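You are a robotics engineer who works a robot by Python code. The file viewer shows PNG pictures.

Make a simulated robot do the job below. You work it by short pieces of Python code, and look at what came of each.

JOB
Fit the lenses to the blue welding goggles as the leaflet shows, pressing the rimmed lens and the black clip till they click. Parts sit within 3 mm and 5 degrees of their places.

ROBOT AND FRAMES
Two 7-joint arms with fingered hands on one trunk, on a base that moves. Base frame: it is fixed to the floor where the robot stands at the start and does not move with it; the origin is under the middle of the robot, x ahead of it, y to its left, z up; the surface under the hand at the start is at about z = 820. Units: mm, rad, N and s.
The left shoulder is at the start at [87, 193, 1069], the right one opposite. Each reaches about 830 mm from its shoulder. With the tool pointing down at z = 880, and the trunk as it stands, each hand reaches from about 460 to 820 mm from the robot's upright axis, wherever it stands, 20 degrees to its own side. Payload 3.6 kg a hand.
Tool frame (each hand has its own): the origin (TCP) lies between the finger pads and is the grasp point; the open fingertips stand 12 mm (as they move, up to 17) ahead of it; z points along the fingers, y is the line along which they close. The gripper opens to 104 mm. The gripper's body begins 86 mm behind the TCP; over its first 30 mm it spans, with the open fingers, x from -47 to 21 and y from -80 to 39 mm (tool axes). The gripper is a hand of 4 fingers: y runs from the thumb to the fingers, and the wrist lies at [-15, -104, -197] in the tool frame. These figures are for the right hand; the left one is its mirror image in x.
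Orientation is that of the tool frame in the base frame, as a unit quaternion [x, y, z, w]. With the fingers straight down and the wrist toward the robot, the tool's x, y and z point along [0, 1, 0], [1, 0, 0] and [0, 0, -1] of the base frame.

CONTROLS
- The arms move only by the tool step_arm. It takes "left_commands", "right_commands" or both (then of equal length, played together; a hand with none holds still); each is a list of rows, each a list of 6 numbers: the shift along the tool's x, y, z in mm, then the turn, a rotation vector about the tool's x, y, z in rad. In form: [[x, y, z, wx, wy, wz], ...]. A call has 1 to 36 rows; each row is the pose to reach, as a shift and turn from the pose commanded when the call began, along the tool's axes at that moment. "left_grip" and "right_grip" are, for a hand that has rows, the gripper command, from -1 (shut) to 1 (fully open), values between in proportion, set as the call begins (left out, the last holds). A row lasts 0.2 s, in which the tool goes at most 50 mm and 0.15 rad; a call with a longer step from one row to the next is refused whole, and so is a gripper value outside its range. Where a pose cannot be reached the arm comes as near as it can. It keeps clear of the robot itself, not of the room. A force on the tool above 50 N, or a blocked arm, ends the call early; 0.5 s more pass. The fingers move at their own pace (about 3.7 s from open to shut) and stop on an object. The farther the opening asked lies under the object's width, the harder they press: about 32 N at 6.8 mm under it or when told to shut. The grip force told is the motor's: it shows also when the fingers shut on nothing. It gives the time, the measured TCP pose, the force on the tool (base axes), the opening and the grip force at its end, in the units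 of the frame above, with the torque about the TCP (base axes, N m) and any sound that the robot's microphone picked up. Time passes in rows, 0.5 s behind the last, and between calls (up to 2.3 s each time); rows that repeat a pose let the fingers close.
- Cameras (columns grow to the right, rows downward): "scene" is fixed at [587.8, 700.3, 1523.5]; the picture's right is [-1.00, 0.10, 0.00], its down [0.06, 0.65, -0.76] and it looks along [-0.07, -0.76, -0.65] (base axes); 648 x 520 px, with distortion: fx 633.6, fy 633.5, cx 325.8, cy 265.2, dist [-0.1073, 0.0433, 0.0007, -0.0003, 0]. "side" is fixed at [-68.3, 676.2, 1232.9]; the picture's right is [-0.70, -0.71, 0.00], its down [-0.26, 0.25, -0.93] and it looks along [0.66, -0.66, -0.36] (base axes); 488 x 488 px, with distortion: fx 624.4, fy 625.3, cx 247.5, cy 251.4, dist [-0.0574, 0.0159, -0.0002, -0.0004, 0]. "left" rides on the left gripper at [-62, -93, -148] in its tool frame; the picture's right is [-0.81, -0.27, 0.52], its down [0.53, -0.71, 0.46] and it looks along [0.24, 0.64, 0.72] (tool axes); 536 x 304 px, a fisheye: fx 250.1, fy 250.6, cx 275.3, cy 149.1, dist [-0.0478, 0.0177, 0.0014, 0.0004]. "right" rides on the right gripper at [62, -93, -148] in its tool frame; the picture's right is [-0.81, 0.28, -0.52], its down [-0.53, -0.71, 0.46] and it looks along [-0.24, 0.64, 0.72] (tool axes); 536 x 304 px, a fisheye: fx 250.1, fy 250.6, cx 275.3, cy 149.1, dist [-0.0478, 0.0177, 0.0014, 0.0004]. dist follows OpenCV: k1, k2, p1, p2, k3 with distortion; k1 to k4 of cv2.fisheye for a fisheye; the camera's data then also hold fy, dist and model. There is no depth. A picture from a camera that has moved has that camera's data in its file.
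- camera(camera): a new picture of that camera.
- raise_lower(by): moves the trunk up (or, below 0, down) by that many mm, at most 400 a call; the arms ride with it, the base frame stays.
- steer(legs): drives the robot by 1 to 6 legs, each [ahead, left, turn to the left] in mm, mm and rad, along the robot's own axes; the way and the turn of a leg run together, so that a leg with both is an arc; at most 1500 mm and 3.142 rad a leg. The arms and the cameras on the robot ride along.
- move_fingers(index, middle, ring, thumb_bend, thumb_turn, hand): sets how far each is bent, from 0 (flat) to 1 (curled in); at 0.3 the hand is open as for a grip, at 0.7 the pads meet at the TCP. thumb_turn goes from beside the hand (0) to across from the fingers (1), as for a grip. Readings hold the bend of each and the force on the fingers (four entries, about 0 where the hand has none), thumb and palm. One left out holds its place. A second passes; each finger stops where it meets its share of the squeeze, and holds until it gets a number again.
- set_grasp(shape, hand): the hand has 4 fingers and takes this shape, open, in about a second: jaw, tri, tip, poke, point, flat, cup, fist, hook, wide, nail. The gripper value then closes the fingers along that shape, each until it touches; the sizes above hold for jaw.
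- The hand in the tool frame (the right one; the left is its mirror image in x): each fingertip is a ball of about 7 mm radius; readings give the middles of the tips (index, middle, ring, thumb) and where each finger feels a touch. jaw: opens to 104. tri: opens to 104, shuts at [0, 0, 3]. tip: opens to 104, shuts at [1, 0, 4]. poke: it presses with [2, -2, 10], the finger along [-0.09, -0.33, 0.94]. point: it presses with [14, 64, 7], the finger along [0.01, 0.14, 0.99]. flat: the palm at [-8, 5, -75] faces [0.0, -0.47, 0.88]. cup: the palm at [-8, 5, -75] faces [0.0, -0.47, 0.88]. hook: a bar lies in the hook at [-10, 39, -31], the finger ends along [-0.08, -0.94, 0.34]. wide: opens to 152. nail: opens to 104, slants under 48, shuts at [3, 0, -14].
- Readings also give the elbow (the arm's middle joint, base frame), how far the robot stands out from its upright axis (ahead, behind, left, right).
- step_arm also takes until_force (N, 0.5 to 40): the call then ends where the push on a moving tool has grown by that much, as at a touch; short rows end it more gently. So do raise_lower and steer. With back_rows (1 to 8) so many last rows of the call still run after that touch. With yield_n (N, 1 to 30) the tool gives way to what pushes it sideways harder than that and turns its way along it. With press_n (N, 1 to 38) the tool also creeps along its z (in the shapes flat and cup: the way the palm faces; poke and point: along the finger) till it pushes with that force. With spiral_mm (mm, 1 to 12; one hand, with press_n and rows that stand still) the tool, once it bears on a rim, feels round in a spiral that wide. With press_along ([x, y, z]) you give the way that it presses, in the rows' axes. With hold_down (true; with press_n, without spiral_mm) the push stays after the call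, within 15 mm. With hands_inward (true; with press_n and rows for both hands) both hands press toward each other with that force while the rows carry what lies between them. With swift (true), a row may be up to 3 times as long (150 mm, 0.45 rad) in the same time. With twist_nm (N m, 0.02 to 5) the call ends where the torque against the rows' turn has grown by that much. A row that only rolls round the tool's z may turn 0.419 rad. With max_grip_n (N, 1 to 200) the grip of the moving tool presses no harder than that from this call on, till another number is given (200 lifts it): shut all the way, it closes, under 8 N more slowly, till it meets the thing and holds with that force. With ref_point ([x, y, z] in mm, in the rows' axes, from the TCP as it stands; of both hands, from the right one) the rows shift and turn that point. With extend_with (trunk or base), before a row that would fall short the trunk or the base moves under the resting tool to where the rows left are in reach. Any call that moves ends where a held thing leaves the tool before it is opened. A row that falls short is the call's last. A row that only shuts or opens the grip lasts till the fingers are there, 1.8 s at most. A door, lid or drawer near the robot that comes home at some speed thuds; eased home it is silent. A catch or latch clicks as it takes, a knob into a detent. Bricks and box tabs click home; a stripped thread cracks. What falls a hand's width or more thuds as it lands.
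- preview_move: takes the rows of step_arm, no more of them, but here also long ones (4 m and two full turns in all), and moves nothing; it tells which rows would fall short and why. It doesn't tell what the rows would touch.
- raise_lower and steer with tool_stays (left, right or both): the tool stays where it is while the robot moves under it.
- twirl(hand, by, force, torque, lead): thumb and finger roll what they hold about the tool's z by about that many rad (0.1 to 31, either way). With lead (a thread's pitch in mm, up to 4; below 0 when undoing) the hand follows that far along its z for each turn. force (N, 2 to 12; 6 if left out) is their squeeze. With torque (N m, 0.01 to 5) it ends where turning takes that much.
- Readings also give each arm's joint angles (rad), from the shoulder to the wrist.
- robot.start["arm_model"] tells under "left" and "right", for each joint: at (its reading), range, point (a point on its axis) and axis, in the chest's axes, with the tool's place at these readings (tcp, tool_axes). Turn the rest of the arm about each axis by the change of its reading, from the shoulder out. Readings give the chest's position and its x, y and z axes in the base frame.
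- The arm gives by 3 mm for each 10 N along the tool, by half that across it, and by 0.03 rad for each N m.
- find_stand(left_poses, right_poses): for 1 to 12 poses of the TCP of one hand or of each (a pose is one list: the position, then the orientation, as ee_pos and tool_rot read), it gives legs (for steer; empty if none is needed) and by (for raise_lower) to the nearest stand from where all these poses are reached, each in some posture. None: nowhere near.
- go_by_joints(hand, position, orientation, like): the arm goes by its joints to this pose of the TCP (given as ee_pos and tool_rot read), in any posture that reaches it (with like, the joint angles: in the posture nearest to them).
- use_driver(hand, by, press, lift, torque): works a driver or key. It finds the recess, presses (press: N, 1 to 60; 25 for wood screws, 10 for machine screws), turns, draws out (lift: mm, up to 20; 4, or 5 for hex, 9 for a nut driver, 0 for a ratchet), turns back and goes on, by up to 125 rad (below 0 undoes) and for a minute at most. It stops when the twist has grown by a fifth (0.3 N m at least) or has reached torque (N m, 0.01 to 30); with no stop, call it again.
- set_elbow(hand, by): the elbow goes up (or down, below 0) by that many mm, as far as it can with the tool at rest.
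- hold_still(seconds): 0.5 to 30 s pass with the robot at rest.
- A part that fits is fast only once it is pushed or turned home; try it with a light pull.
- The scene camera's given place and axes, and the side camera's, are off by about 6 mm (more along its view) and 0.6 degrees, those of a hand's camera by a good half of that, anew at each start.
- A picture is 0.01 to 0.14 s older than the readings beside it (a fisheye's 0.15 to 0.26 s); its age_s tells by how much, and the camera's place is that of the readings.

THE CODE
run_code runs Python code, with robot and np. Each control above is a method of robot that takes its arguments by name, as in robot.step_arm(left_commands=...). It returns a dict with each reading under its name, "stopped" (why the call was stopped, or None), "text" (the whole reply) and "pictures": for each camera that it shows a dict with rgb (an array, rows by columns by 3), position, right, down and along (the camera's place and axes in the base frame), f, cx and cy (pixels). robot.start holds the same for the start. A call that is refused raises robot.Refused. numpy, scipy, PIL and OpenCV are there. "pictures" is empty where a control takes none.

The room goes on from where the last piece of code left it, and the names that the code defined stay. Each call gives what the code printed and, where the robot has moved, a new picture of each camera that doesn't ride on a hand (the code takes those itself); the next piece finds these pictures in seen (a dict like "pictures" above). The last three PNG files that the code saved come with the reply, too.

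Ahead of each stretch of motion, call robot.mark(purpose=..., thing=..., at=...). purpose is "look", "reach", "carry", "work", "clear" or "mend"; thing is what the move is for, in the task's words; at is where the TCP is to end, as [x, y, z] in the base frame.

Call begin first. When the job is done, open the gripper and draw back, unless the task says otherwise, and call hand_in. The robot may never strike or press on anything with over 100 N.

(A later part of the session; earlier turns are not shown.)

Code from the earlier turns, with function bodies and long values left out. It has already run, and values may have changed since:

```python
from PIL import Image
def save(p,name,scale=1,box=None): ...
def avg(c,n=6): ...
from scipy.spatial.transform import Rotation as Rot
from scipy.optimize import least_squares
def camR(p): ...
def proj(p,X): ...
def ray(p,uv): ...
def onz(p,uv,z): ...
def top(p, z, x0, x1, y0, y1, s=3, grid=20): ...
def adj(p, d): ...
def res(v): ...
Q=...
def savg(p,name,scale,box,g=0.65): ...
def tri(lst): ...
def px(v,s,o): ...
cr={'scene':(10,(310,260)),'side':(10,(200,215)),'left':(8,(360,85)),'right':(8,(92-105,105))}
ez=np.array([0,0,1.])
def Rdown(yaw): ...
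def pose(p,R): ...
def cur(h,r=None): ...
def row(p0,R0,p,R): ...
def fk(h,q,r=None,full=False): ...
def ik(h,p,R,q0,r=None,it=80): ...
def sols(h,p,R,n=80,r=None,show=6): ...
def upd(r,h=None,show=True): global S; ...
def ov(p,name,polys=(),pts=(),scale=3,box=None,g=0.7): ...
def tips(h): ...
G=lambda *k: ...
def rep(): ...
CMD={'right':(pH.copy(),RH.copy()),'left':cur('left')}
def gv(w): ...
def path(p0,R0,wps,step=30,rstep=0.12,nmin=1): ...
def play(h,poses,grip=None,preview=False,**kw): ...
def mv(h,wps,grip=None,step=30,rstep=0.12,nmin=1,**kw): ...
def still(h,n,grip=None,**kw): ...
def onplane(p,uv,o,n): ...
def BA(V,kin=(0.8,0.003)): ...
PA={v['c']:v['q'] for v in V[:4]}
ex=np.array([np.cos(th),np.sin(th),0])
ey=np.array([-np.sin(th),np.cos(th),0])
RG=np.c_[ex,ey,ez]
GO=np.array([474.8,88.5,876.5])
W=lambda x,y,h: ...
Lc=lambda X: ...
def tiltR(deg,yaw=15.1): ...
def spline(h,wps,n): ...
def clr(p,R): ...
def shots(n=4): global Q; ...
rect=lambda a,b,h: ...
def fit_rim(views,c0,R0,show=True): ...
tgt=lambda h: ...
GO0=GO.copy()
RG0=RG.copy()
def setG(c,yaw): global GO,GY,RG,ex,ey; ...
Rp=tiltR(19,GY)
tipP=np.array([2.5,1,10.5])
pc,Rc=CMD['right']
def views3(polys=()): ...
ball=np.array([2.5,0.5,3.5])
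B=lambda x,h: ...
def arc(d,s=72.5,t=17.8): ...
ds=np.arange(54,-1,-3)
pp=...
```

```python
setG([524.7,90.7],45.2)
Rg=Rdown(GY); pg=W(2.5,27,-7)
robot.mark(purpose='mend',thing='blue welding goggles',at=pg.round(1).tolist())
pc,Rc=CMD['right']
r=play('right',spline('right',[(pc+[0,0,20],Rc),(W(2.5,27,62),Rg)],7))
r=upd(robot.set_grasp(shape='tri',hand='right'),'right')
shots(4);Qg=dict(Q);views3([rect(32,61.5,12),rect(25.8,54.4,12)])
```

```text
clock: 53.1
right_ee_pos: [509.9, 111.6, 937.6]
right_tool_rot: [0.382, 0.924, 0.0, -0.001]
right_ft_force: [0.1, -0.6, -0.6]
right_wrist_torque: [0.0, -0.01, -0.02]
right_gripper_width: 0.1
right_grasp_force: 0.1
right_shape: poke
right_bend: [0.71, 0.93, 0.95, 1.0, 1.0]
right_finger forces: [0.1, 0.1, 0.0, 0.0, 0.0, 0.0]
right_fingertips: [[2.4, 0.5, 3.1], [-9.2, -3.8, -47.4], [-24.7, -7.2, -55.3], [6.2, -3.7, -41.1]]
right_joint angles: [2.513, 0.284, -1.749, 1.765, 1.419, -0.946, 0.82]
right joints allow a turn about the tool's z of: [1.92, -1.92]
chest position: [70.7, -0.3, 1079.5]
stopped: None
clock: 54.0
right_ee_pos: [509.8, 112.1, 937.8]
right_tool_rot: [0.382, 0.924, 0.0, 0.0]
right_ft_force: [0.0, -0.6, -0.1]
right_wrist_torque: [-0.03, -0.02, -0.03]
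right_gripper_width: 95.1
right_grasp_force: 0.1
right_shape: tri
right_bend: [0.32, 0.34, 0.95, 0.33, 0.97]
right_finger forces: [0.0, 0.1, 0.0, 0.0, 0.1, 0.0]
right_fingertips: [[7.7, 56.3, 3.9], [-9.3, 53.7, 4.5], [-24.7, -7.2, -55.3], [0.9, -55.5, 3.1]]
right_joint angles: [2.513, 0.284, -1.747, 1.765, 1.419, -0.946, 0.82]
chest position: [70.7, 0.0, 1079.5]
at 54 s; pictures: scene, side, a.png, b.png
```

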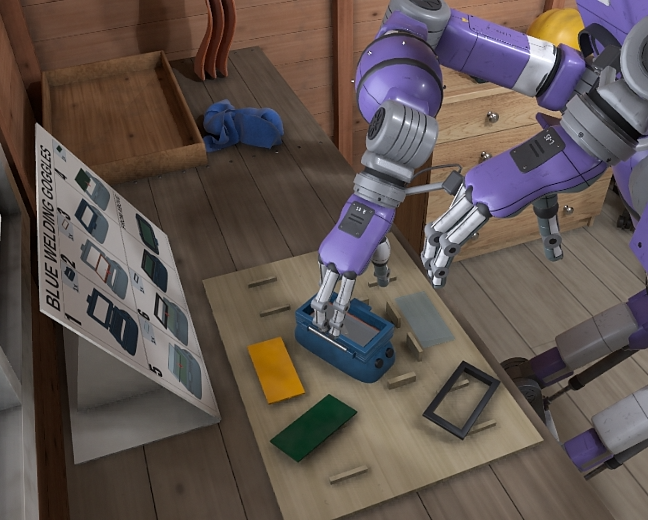

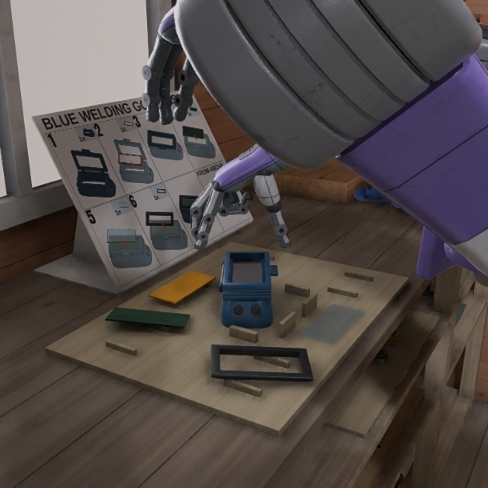

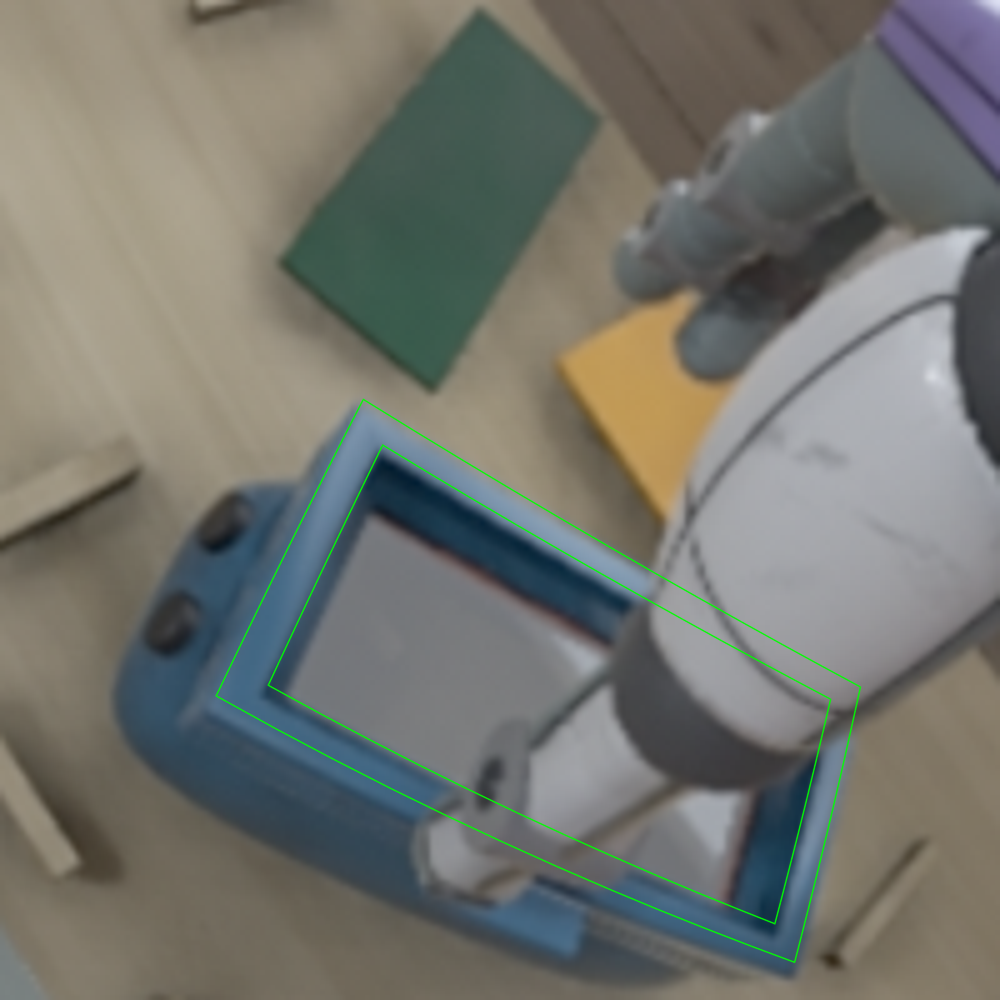

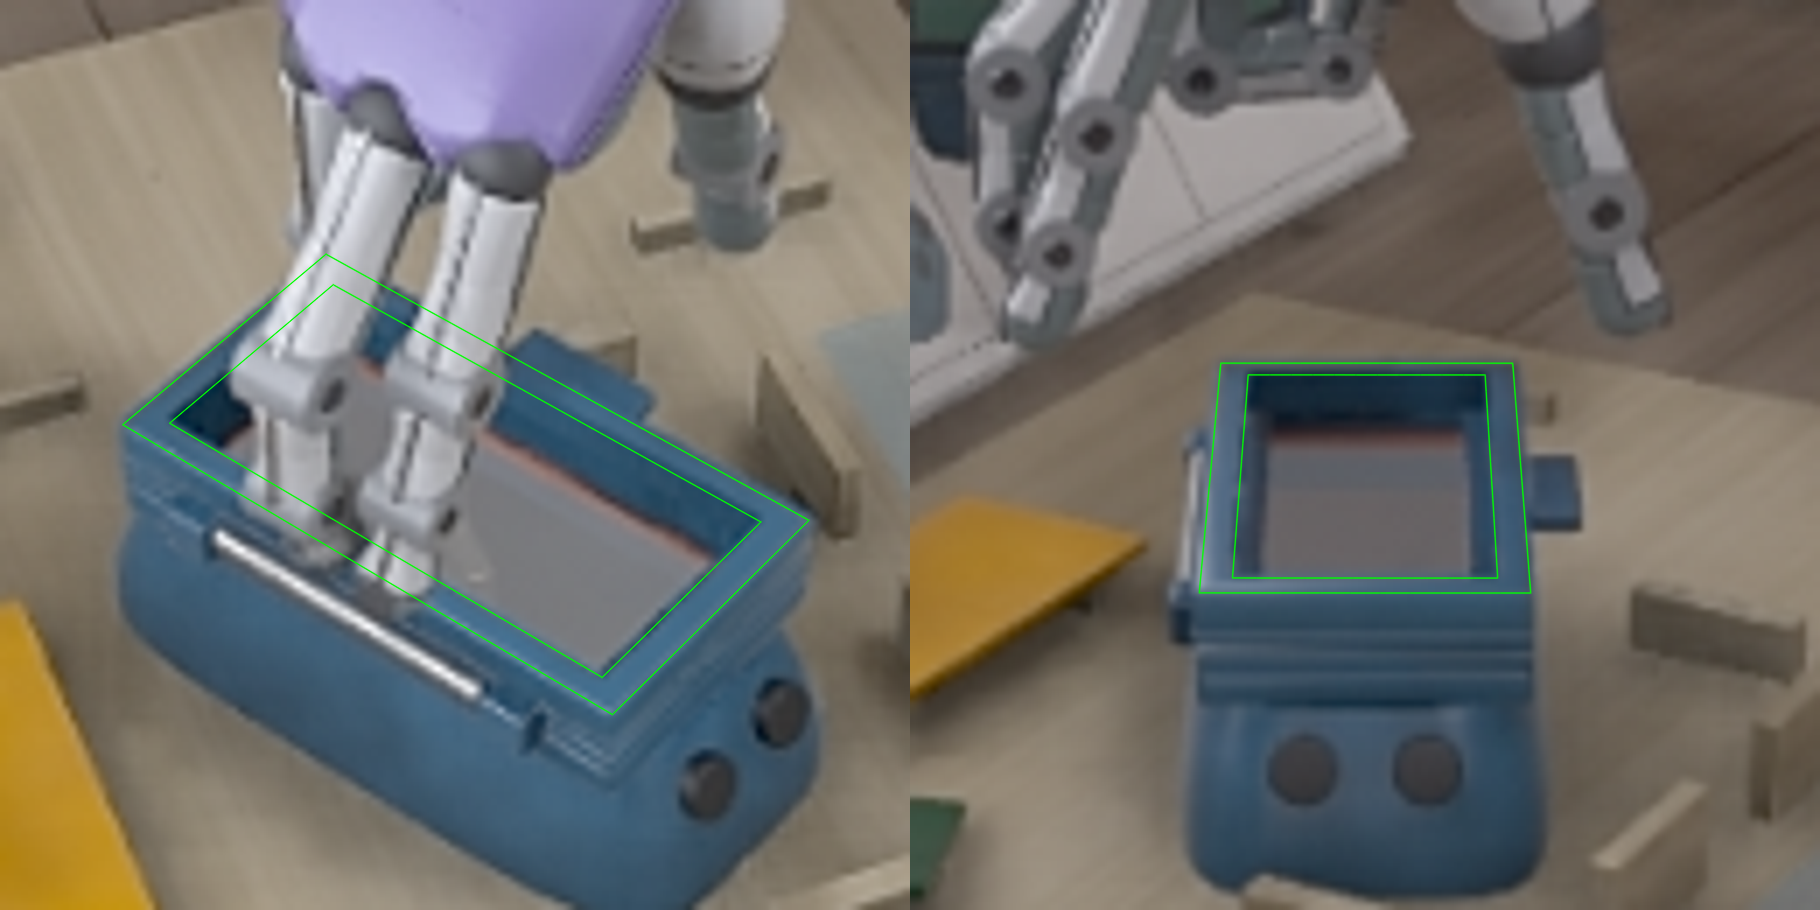

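```python
pg=W(2.0,27,-4)
r=mv('right',[(pg,Rg)],gv(80),step=9)
shots(2);views3()
```

```text
clock: 56.2
right_ee_pos: [509.1, 111.9, 872.6]
right_tool_rot: [0.382, 0.924, 0.0, -0.001]
right_ft_force: [0.4, -0.4, -0.2]
right_wrist_torque: [0.04, -0.02, 0.02]
right_gripper_width: 80.6
right_grasp_force: 0.1
right_shape: tri
right_bend: [0.39, 0.4, 0.95, 0.39, 0.99]
right_finger forces: [0.1, 0.0, 0.0, 0.1, 0.0, 0.0]
right_fingertips: [[9.2, 47.1, 3.5], [-9.0, 46.9, 3.1], [-24.7, -7.2, -55.3], [0.2, -48.8, 2.4]]
right_joint angles: [2.41, 0.272, -1.838, 1.794, 1.239, -0.867, 0.927]
right joints allow a turn about the tool's z of: [2.094, -2.094]
chest position: [70.7, 0.0, 1079.7]
stopped: None
at 56 s; pictures: scene, side, a.png, b.png
```

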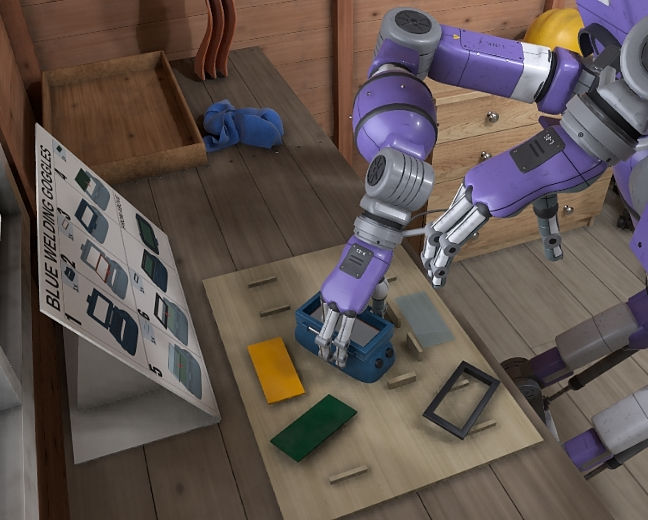

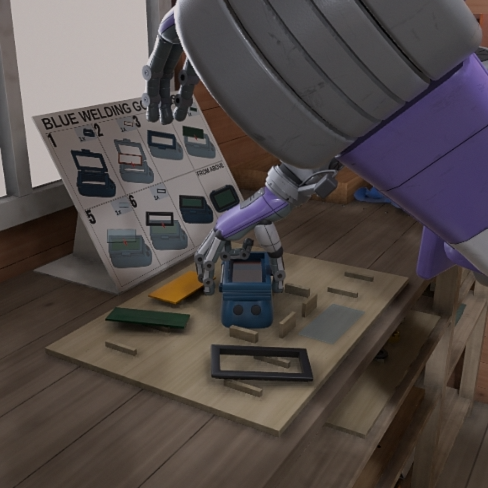

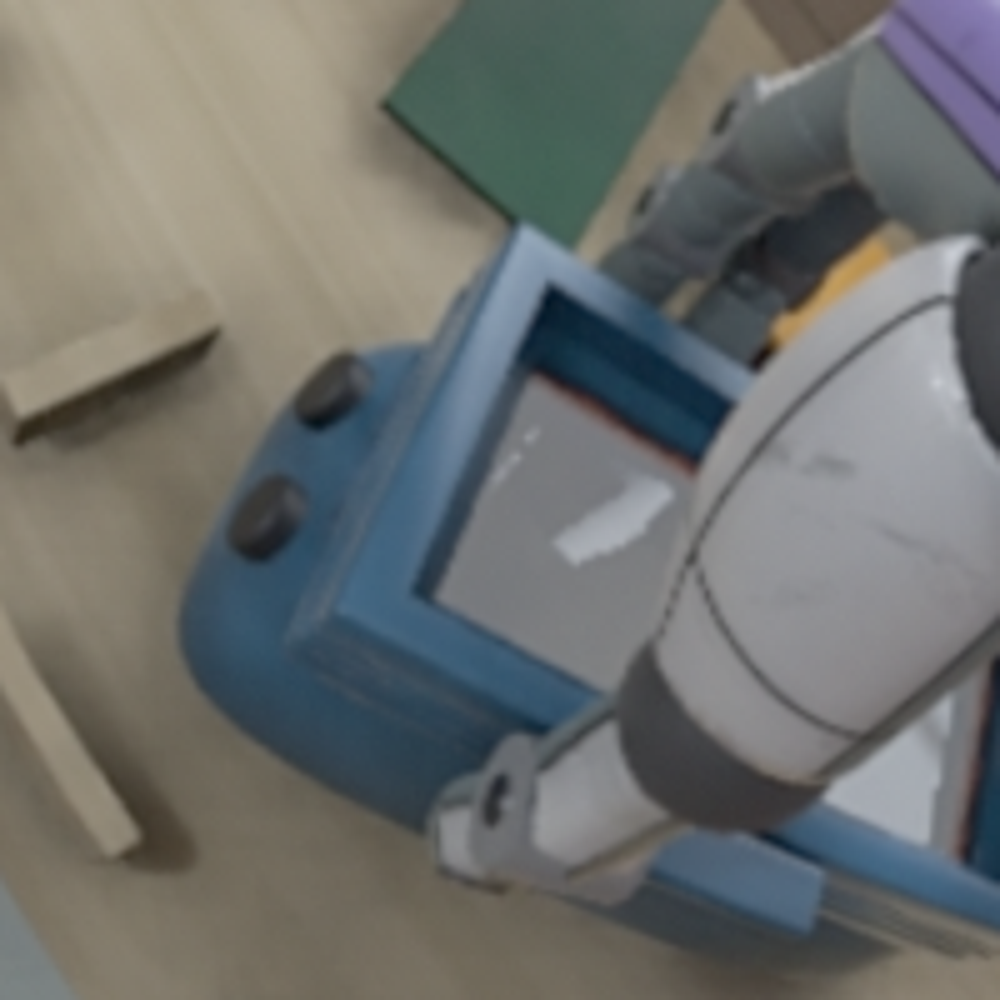

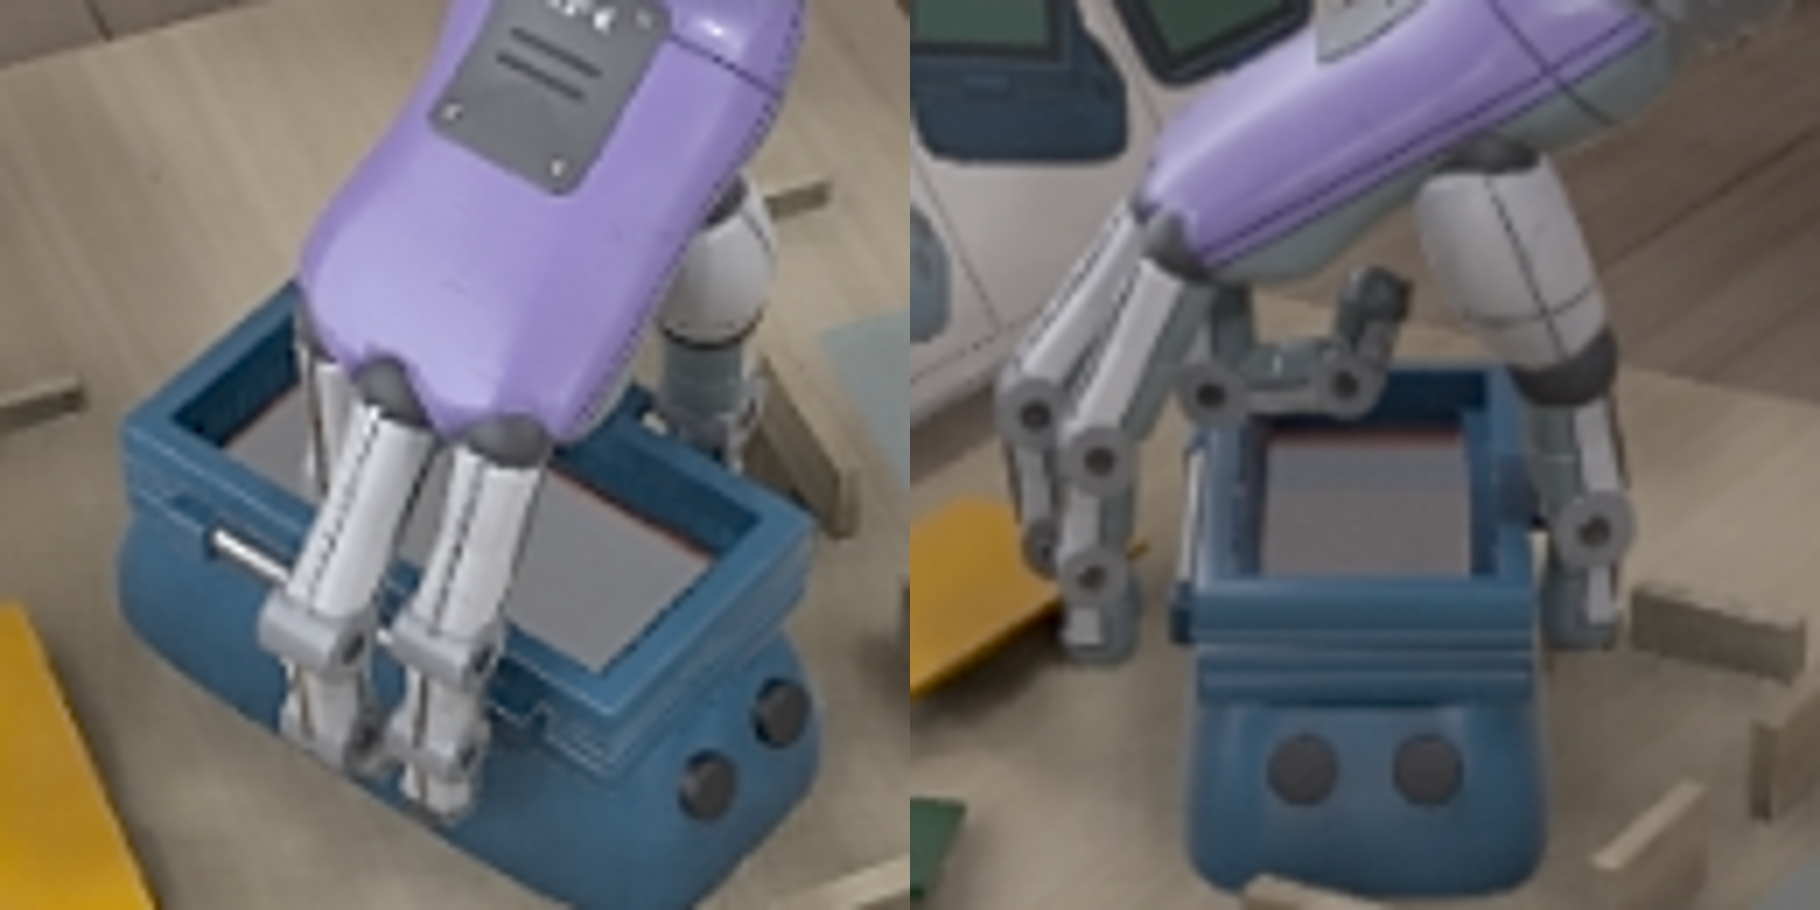

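```python
r=still('right',5,-1,max_grip_n=18)
p_g,R_g=cur('right')
if 58<r['right_gripper_width']<75:
    r=mv('right',[(CMD['right'][0]+[0,0,32],Rg)],step=5,until_force=8)
shots(3);views3([rect(32,61.5,12+cur('right')[0][2]-p_g[2])])
```

```text
clock: 58.8
right_ee_pos: [509.3, 112.0, 872.7]
right_tool_rot: [0.381, 0.924, -0.001, 0.0]
right_ft_force: [0.3, 0.5, 0.3]
right_mean force: [0.02, -0.2, -0.08]
right_wrist_torque: [-0.04, -0.05, -0.03]
right_gripper_width: 61.4
right_grasp_force: 18.1
right_shape: tri
right_bend: [0.51, 0.51, 1.0, 0.43, 0.99]
right_finger forces: [9.1, 8.7, 0.0, 0.1, 17.7, 0.1]
right_fingertips: [[9.1, 31.7, 3.9], [-9.0, 32.3, 3.2], [-25.2, -5.7, -65.0], [-0.3, -42.6, 2.2]]
right_touch: [[9.1, 28.4, 3.6], [-7.1, 27.2, 3.2], -, [-0.2, -38.4, 3.1]]
right_joint angles: [2.412, 0.272, -1.838, 1.794, 1.237, -0.869, 0.929]
right joints allow a turn about the tool's z of: [2.094, -2.094]
chest position: [70.7, 0.0, 1079.7]
stopped: None
clock: 60.7
right_ee_pos: [505.7, 112.6, 904.2]
right_tool_rot: [0.381, 0.924, 0.0, 0.0]
right_ft_force: [0.8, -0.3, -2.2]
right_wrist_torque: [0.03, 0.01, 0.01]
right_gripper_width: 61.2
right_grasp_force: 18.3
right_shape: tri
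right_bend: [0.51, 0.51, 1.0, 0.43, 0.99]
right_finger forces: [9.2, 8.3, 0.0, 0.0, 17.7, 0.0]
right_fingertips: [[9.1, 31.7, 3.9], [-8.3, 32.2, 4.0], [-25.2, -5.1, -66.0], [-0.3, -42.6, 2.2]]
right_touch: [[9.1, 28.8, 4.0], [-8.1, 27.1, 3.6], -, [0.0, -38.1, 2.5]]
right_joint angles: [2.456, 0.281, -1.787, 1.794, 1.318, -0.911, 0.885]
right joints allow a turn about the tool's z of: [2.094, -2.094]
chest position: [70.8, -0.1, 1079.6]
stopped: None
at 61 s; pictures: scene, side, a.png, b.png
```

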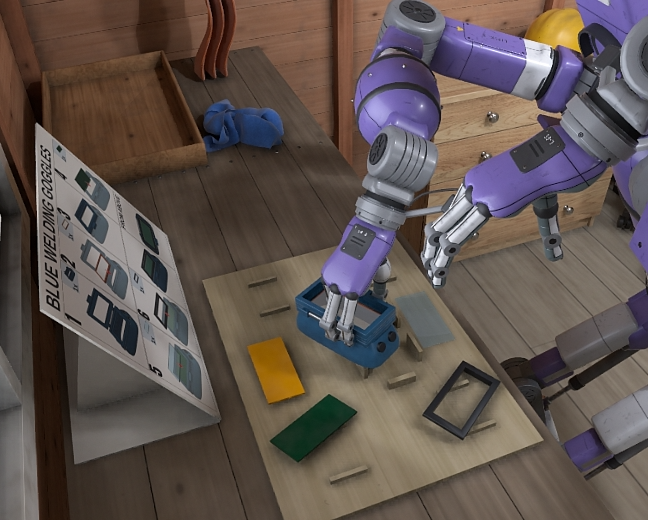

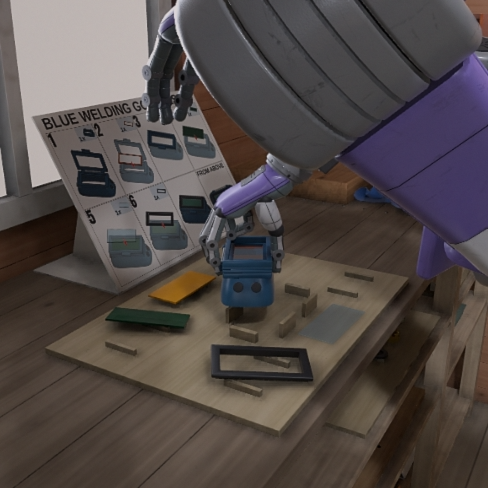

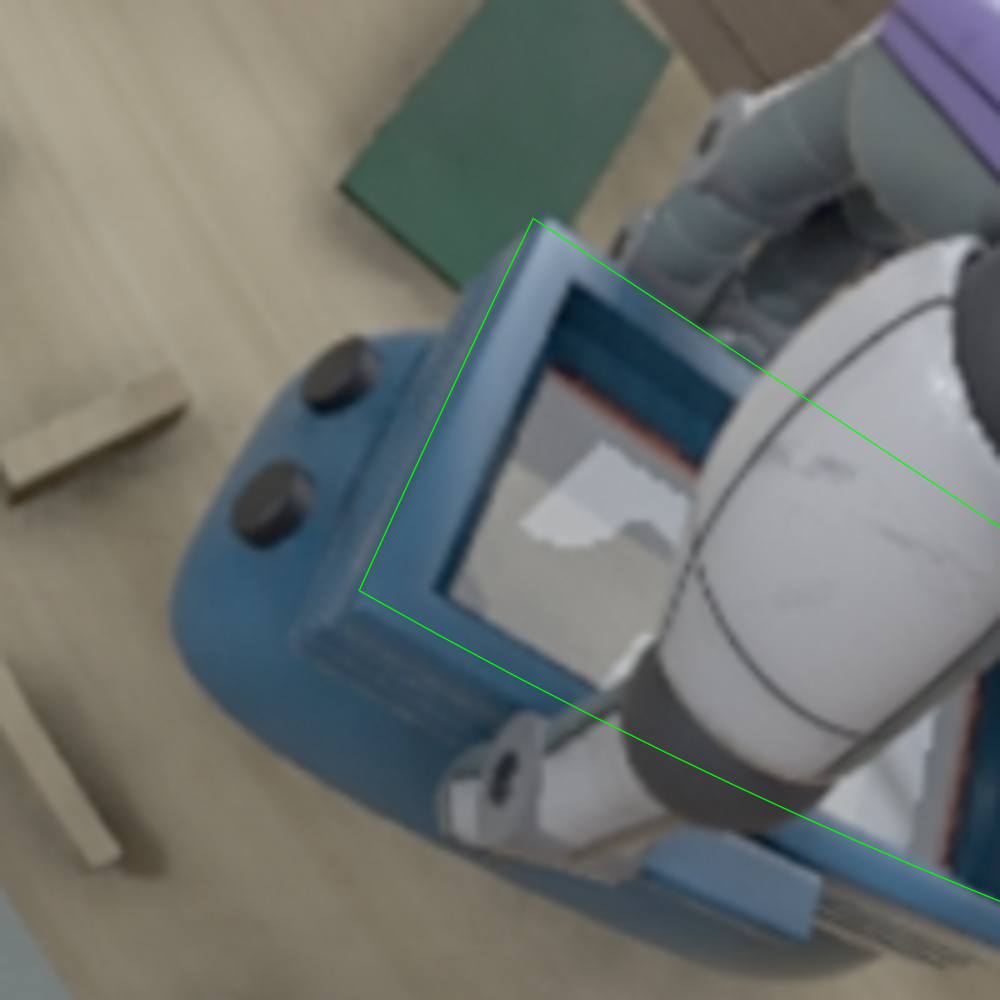

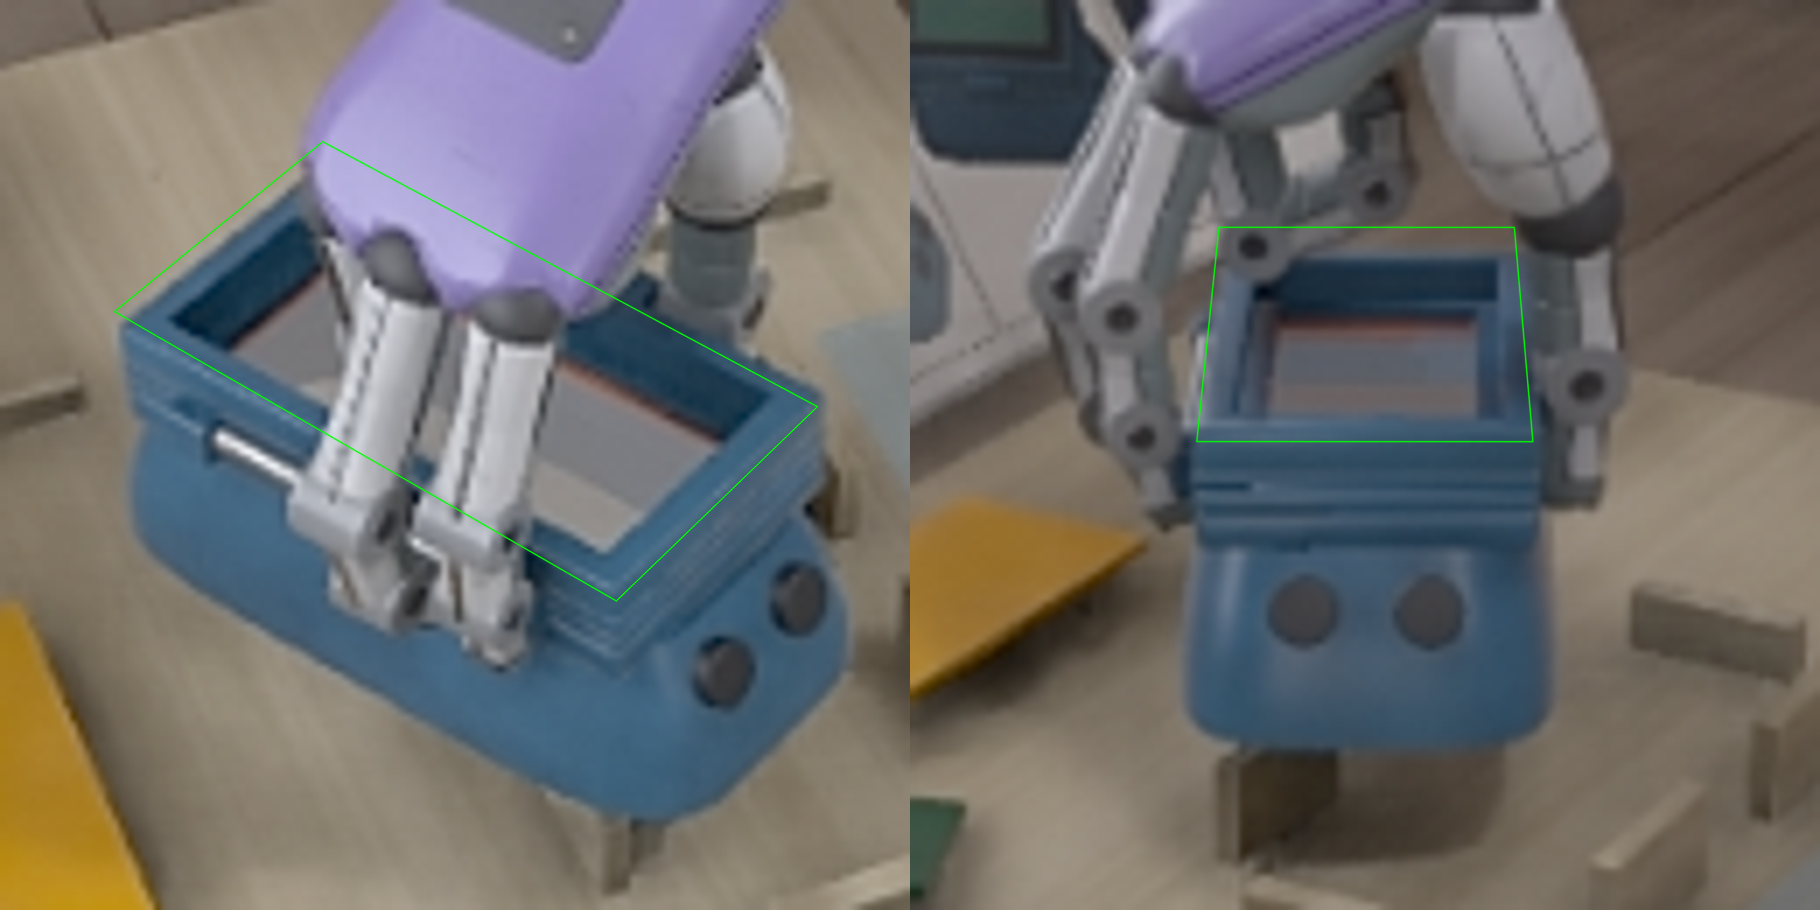

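```python
MP=dict(oFL=(32,61.5,12),oFR=(32,-61.5,12),oNL=(-32,61.5,12),oNR=(-32,-61.5,12),iFL=(25.8,54.4,12),iFR=(25.8,-54.4,12),iNL=(-25.8,54.4,12),iNR=(-25.8,-54.4,12))
def crops():
    d={c:(7,tuple(proj(Q[c],W(0,0,15)).round().astype(int)-65-([130,0] if c=='side' else [0,0]))) for c in ['scene','side']}; d['right']=(5,(150,90)); return d
def fitpose(ob,MP,c0,R0,cr):
    f=lambda x:np.concatenate([proj(Q[c],c0+x[:3]+R0@Rot.from_rotvec(x[3:]).as_matrix()@np.array(MP[k],float))-px(u,*cr[c]) for c in ob for k,u in ob[c].items()])
    s=least_squares(f,np.zeros(6),x_scale=[1,1,1,.02,.02,.02]); print('rms',np.sqrt(np.mean(s.fun**2)).round(2),'shift',s.x[:3]@R0,'deg',np.degrees(s.x[3:]))
    return c0+s.x[:3],R0@Rot.from_rotvec(s.x[3:]).as_matrix()
cg,Rgg=fitpose(dict(scene=dict(oFR=(120,328),oFL=(616,582),oNL=(822,392),iFR=(170,325),iFL=(603,552),iNL=(772,400)),side=dict(oFL=(1203,437),oNL=(1540,437),oNR=(1523,250),iNR=(1498,260),iNL=(1505,421),iFL=(1236,421)),right=dict(oFL=(549,216),oNL=(356,603),iFL=(571,283),iNL=(434,593))),MP,GO,RG,crops())
p,R=cur('right')
dR=RG0@Rgg.T
gt=lambda h:(GO0+[0,0,h]+dR@(p-cg),dR@R)
print(gt(0)[0])
bot=np.array([[a,b,-48] for a in(-35,35) for b in(-70,70)])
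print((bot@Rgg.T+cg)[:,2])
```

```text
rms 0.6 shift [-1.711 -0.131 29.243] deg [ 3.568 -0.99  -0.401]
[470.759 117.36  873.087]
[852.887 861.607 854.08  862.8  ]
at 61 s; pictures: none, as the robot has not moved
```

```python
robot.mark(purpose='mend',thing='blue welding goggles',at=gt(0)[0].round(1).tolist())
pc,Rc=CMD['right']
Rm=Rc@Rot.from_rotvec(Rot.from_matrix(Rc.T@gt(0)[1]).as_rotvec()*0.12).as_matrix()
r=play('right',spline('right',[(pc+[-4,0.5,6],Rm),gt(35),gt(28)],12),until_force=6)
setG(GO0,15.1)
p2,R2=cur('right'); cg2=p2+R2@R.T@(cg-p); Rg2=R2@R.T@Rgg; print(Lc(cg2))
shots(3);views3([[cg2+Rg2@np.array(MP[k]) for k in ['oFL','oFR','oNR','oNL']]])
```

```text
clock: 63.7
right_ee_pos: [471.7, 118.6, 901.3]
right_tool_rot: [0.604, 0.796, -0.026, 0.021]
right_ft_force: [-0.1, -0.1, -2.8]
right_wrist_torque: [0.04, 0.03, 0.03]
right_gripper_width: 61.2
right_grasp_force: 17.7
right_shape: tri
right_bend: [0.51, 0.51, 1.0, 0.43, 0.99]
right_finger forces: [9.5, 7.9, 0.1, 0.0, 17.4, 0.1]
right_fingertips: [[9.1, 31.7, 3.9], [-8.9, 31.8, 3.9], [-24.7, -4.5, -66.0], [1.7, -42.9, 2.6]]
right_touch: [[8.6, 27.6, 3.1], [-8.7, 26.6, 3.5], -, [0.5, -39.2, 2.6]]
right_joint angles: [2.555, 0.08, -1.82, 1.868, 1.229, -1.286, 1.593]
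right joints allow a turn about the tool's z of: [1.396, -2.793]
chest position: [70.7, 0.0, 1079.8]
stopped: None
[ 1.296  0.953 28.286]
at 64 s; pictures: scene, side, a.png, b.png
```

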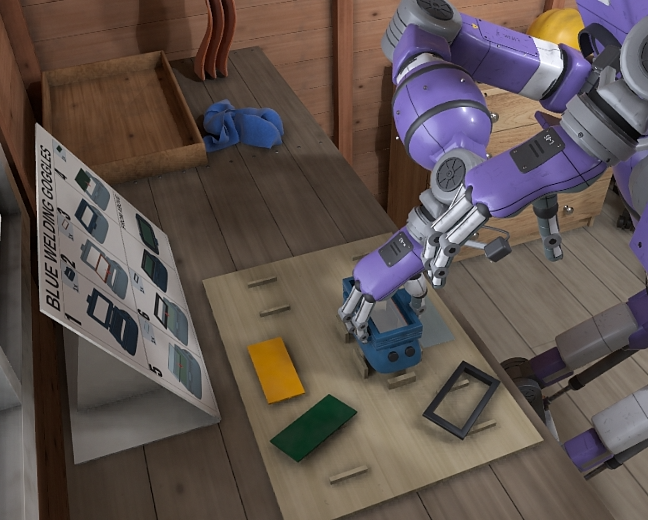

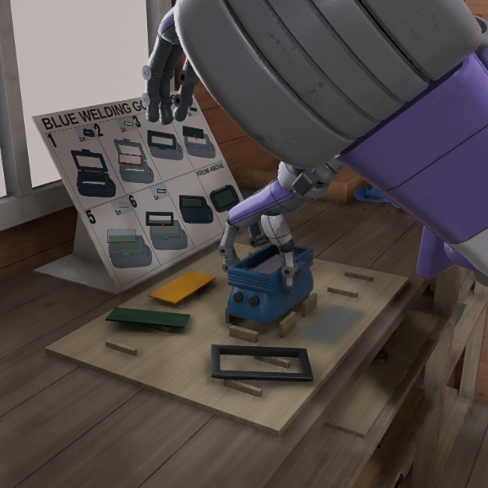

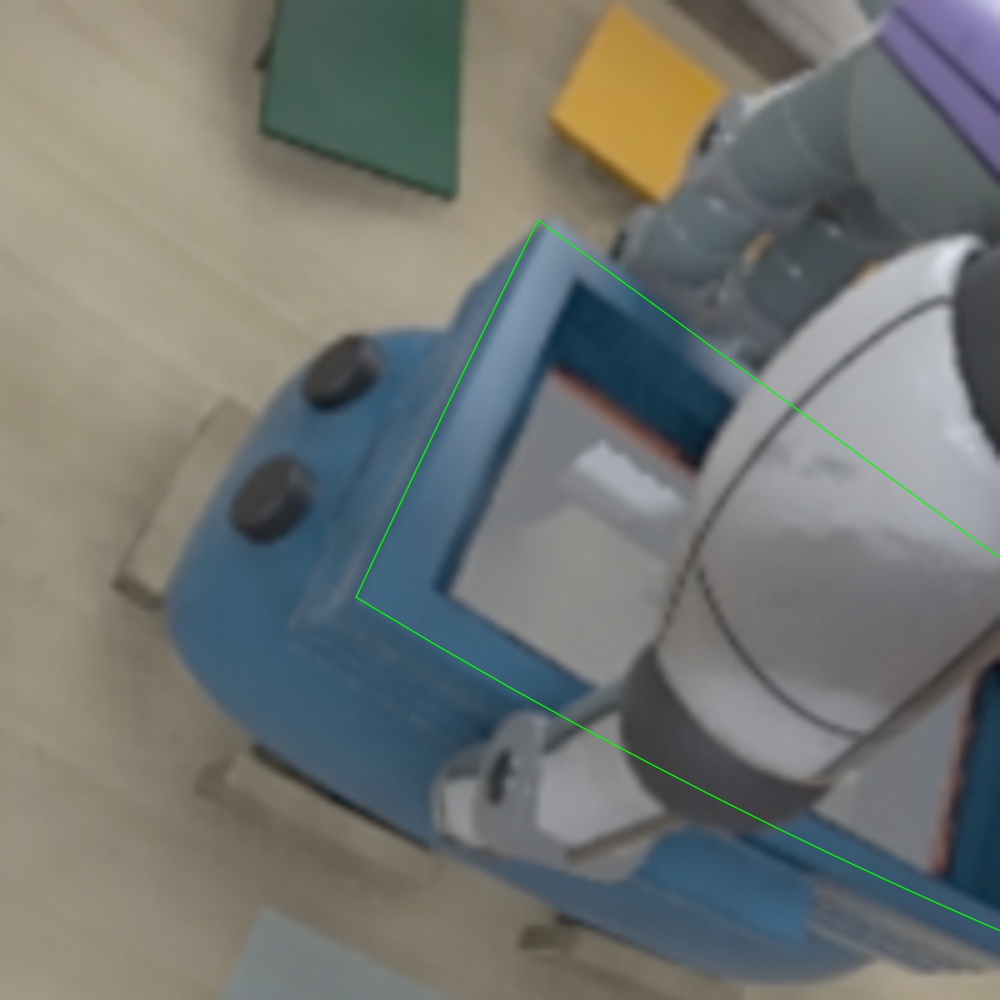

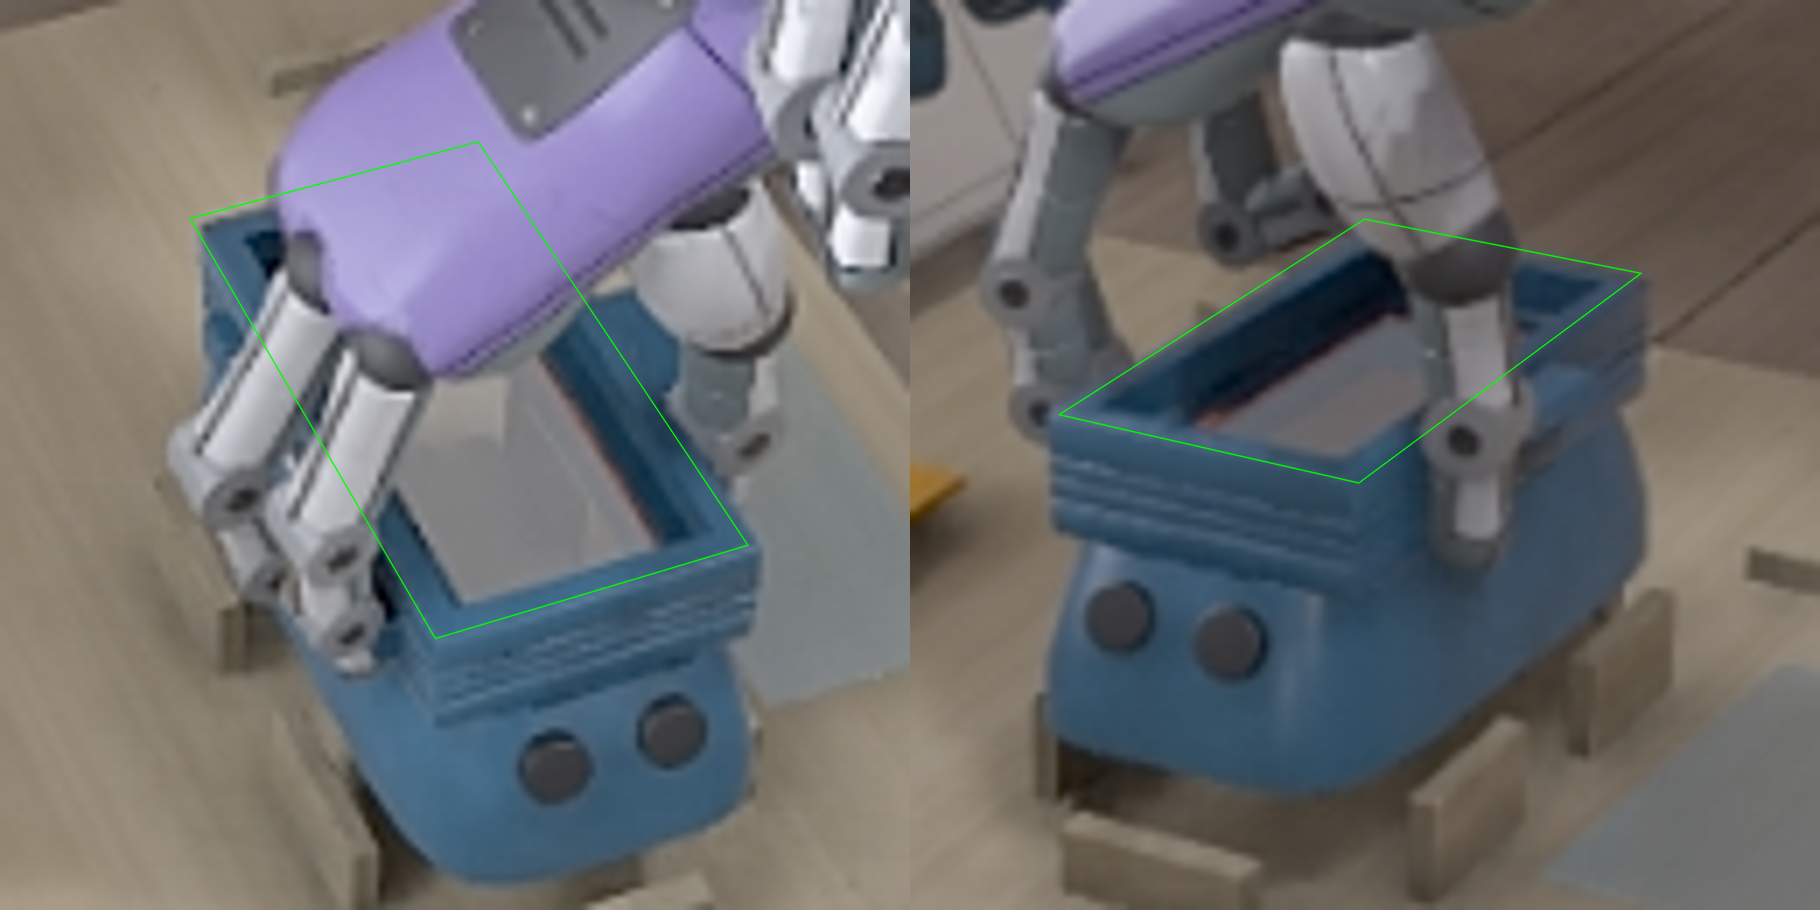

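```python
for k,(a,b) in dict(vF=((812,1085),(400,1012)),vN=((972,1035),(558,1053))).items():
    X,e=tri([(PA['scene'],px(a,*cr['scene'])),(PA['side'],px(b,*cr['side']))]); MP[k]=Lc(X); print(MP[k],e)
cg,Rgg=fitpose(dict(scene=dict(oFR=(194,218),iFR=(243,234),iNL=(700,530),iFL=(456,606),vF=(555,768),vN=(672,731)),side=dict(oFL=(1052,414),oNR=(1647,273),iNR=(1602,279),iNL=(1345,458),vF=(1119,616),vN=(1231,644))),MP,GO,RG,crops())
```

```text
[ 12.092  70.267 -21.516] [0.23, 0.23]
[-11.908  70.144 -21.532] [0.15, 0.14]
rms 0.45 shift [ 0.269  3.116 29.14 ] deg [ 0.094  0.835 -0.619]
at 64 s; pictures: none, as the robot has not moved
```

```python
p,R=cur('right'); pc,Rc=CMD['right']
dR=Rot.from_rotvec(ez*np.radians(0.4)).as_matrix()
pt=cg+dR@(pc-cg)-ex*0.2-ey*2.9; want=cg+dR@(p-cg)-ex*0.2-ey*2.9
r=play('right',path(pc,Rc,[(pt+[0,0,-3],dR@Rc)],1.5)+path(pt+[0,0,-3],dR@Rc,[(pt+[0,0,-32],dR@Rc)],2),until_force=4)
print((cur('right')[0]-want)@RG)
shots(3);views3([rect(32,61.5,12)])
```

```text
clock: 66.0
right_ee_pos: [473.3, 115.8, 893.9]
right_tool_rot: [0.604, 0.796, -0.028, 0.02]
right_ft_force: [0.3, 0.5, 0.8]
right_wrist_torque: [0.0, 0.06, -0.03]
right_gripper_width: 61.2
right_grasp_force: 17.6
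right_shape: tri
right_bend: [0.51, 0.51, 1.0, 0.43, 1.0]
right_finger forces: [9.2, 8.4, 0.1, 0.0, 17.3, 0.1]
right_fingertips: [[9.1, 31.7, 3.9], [-8.9, 31.8, 3.9], [-24.7, -4.5, -66.0], [-0.1, -43.0, 4.1]]
right_touch: [[9.3, 27.9, 3.8], [-9.3, 26.7, 3.5], -, [-0.2, -39.0, 3.8]]
right_joint angles: [2.538, 0.086, -1.831, 1.874, 1.21, -1.283, 1.599]
right joints allow a turn about the tool's z of: [1.396, -2.793]
chest position: [70.6, 0.0, 1079.8]
stopped in row 9 (right hand): the force on the tool changed by as much as was asked; the commanded pose now lies on the row's line, as far along as the tool got
stopped: stopped in row 9 (right hand): the force on the tool changed by as much as was asked; the commanded pose now lies on the row's line, as far along as the tool got
[ 1.202 -0.251 -7.4  ]
at 66 s; pictures: scene, side, a.png, b.png
```

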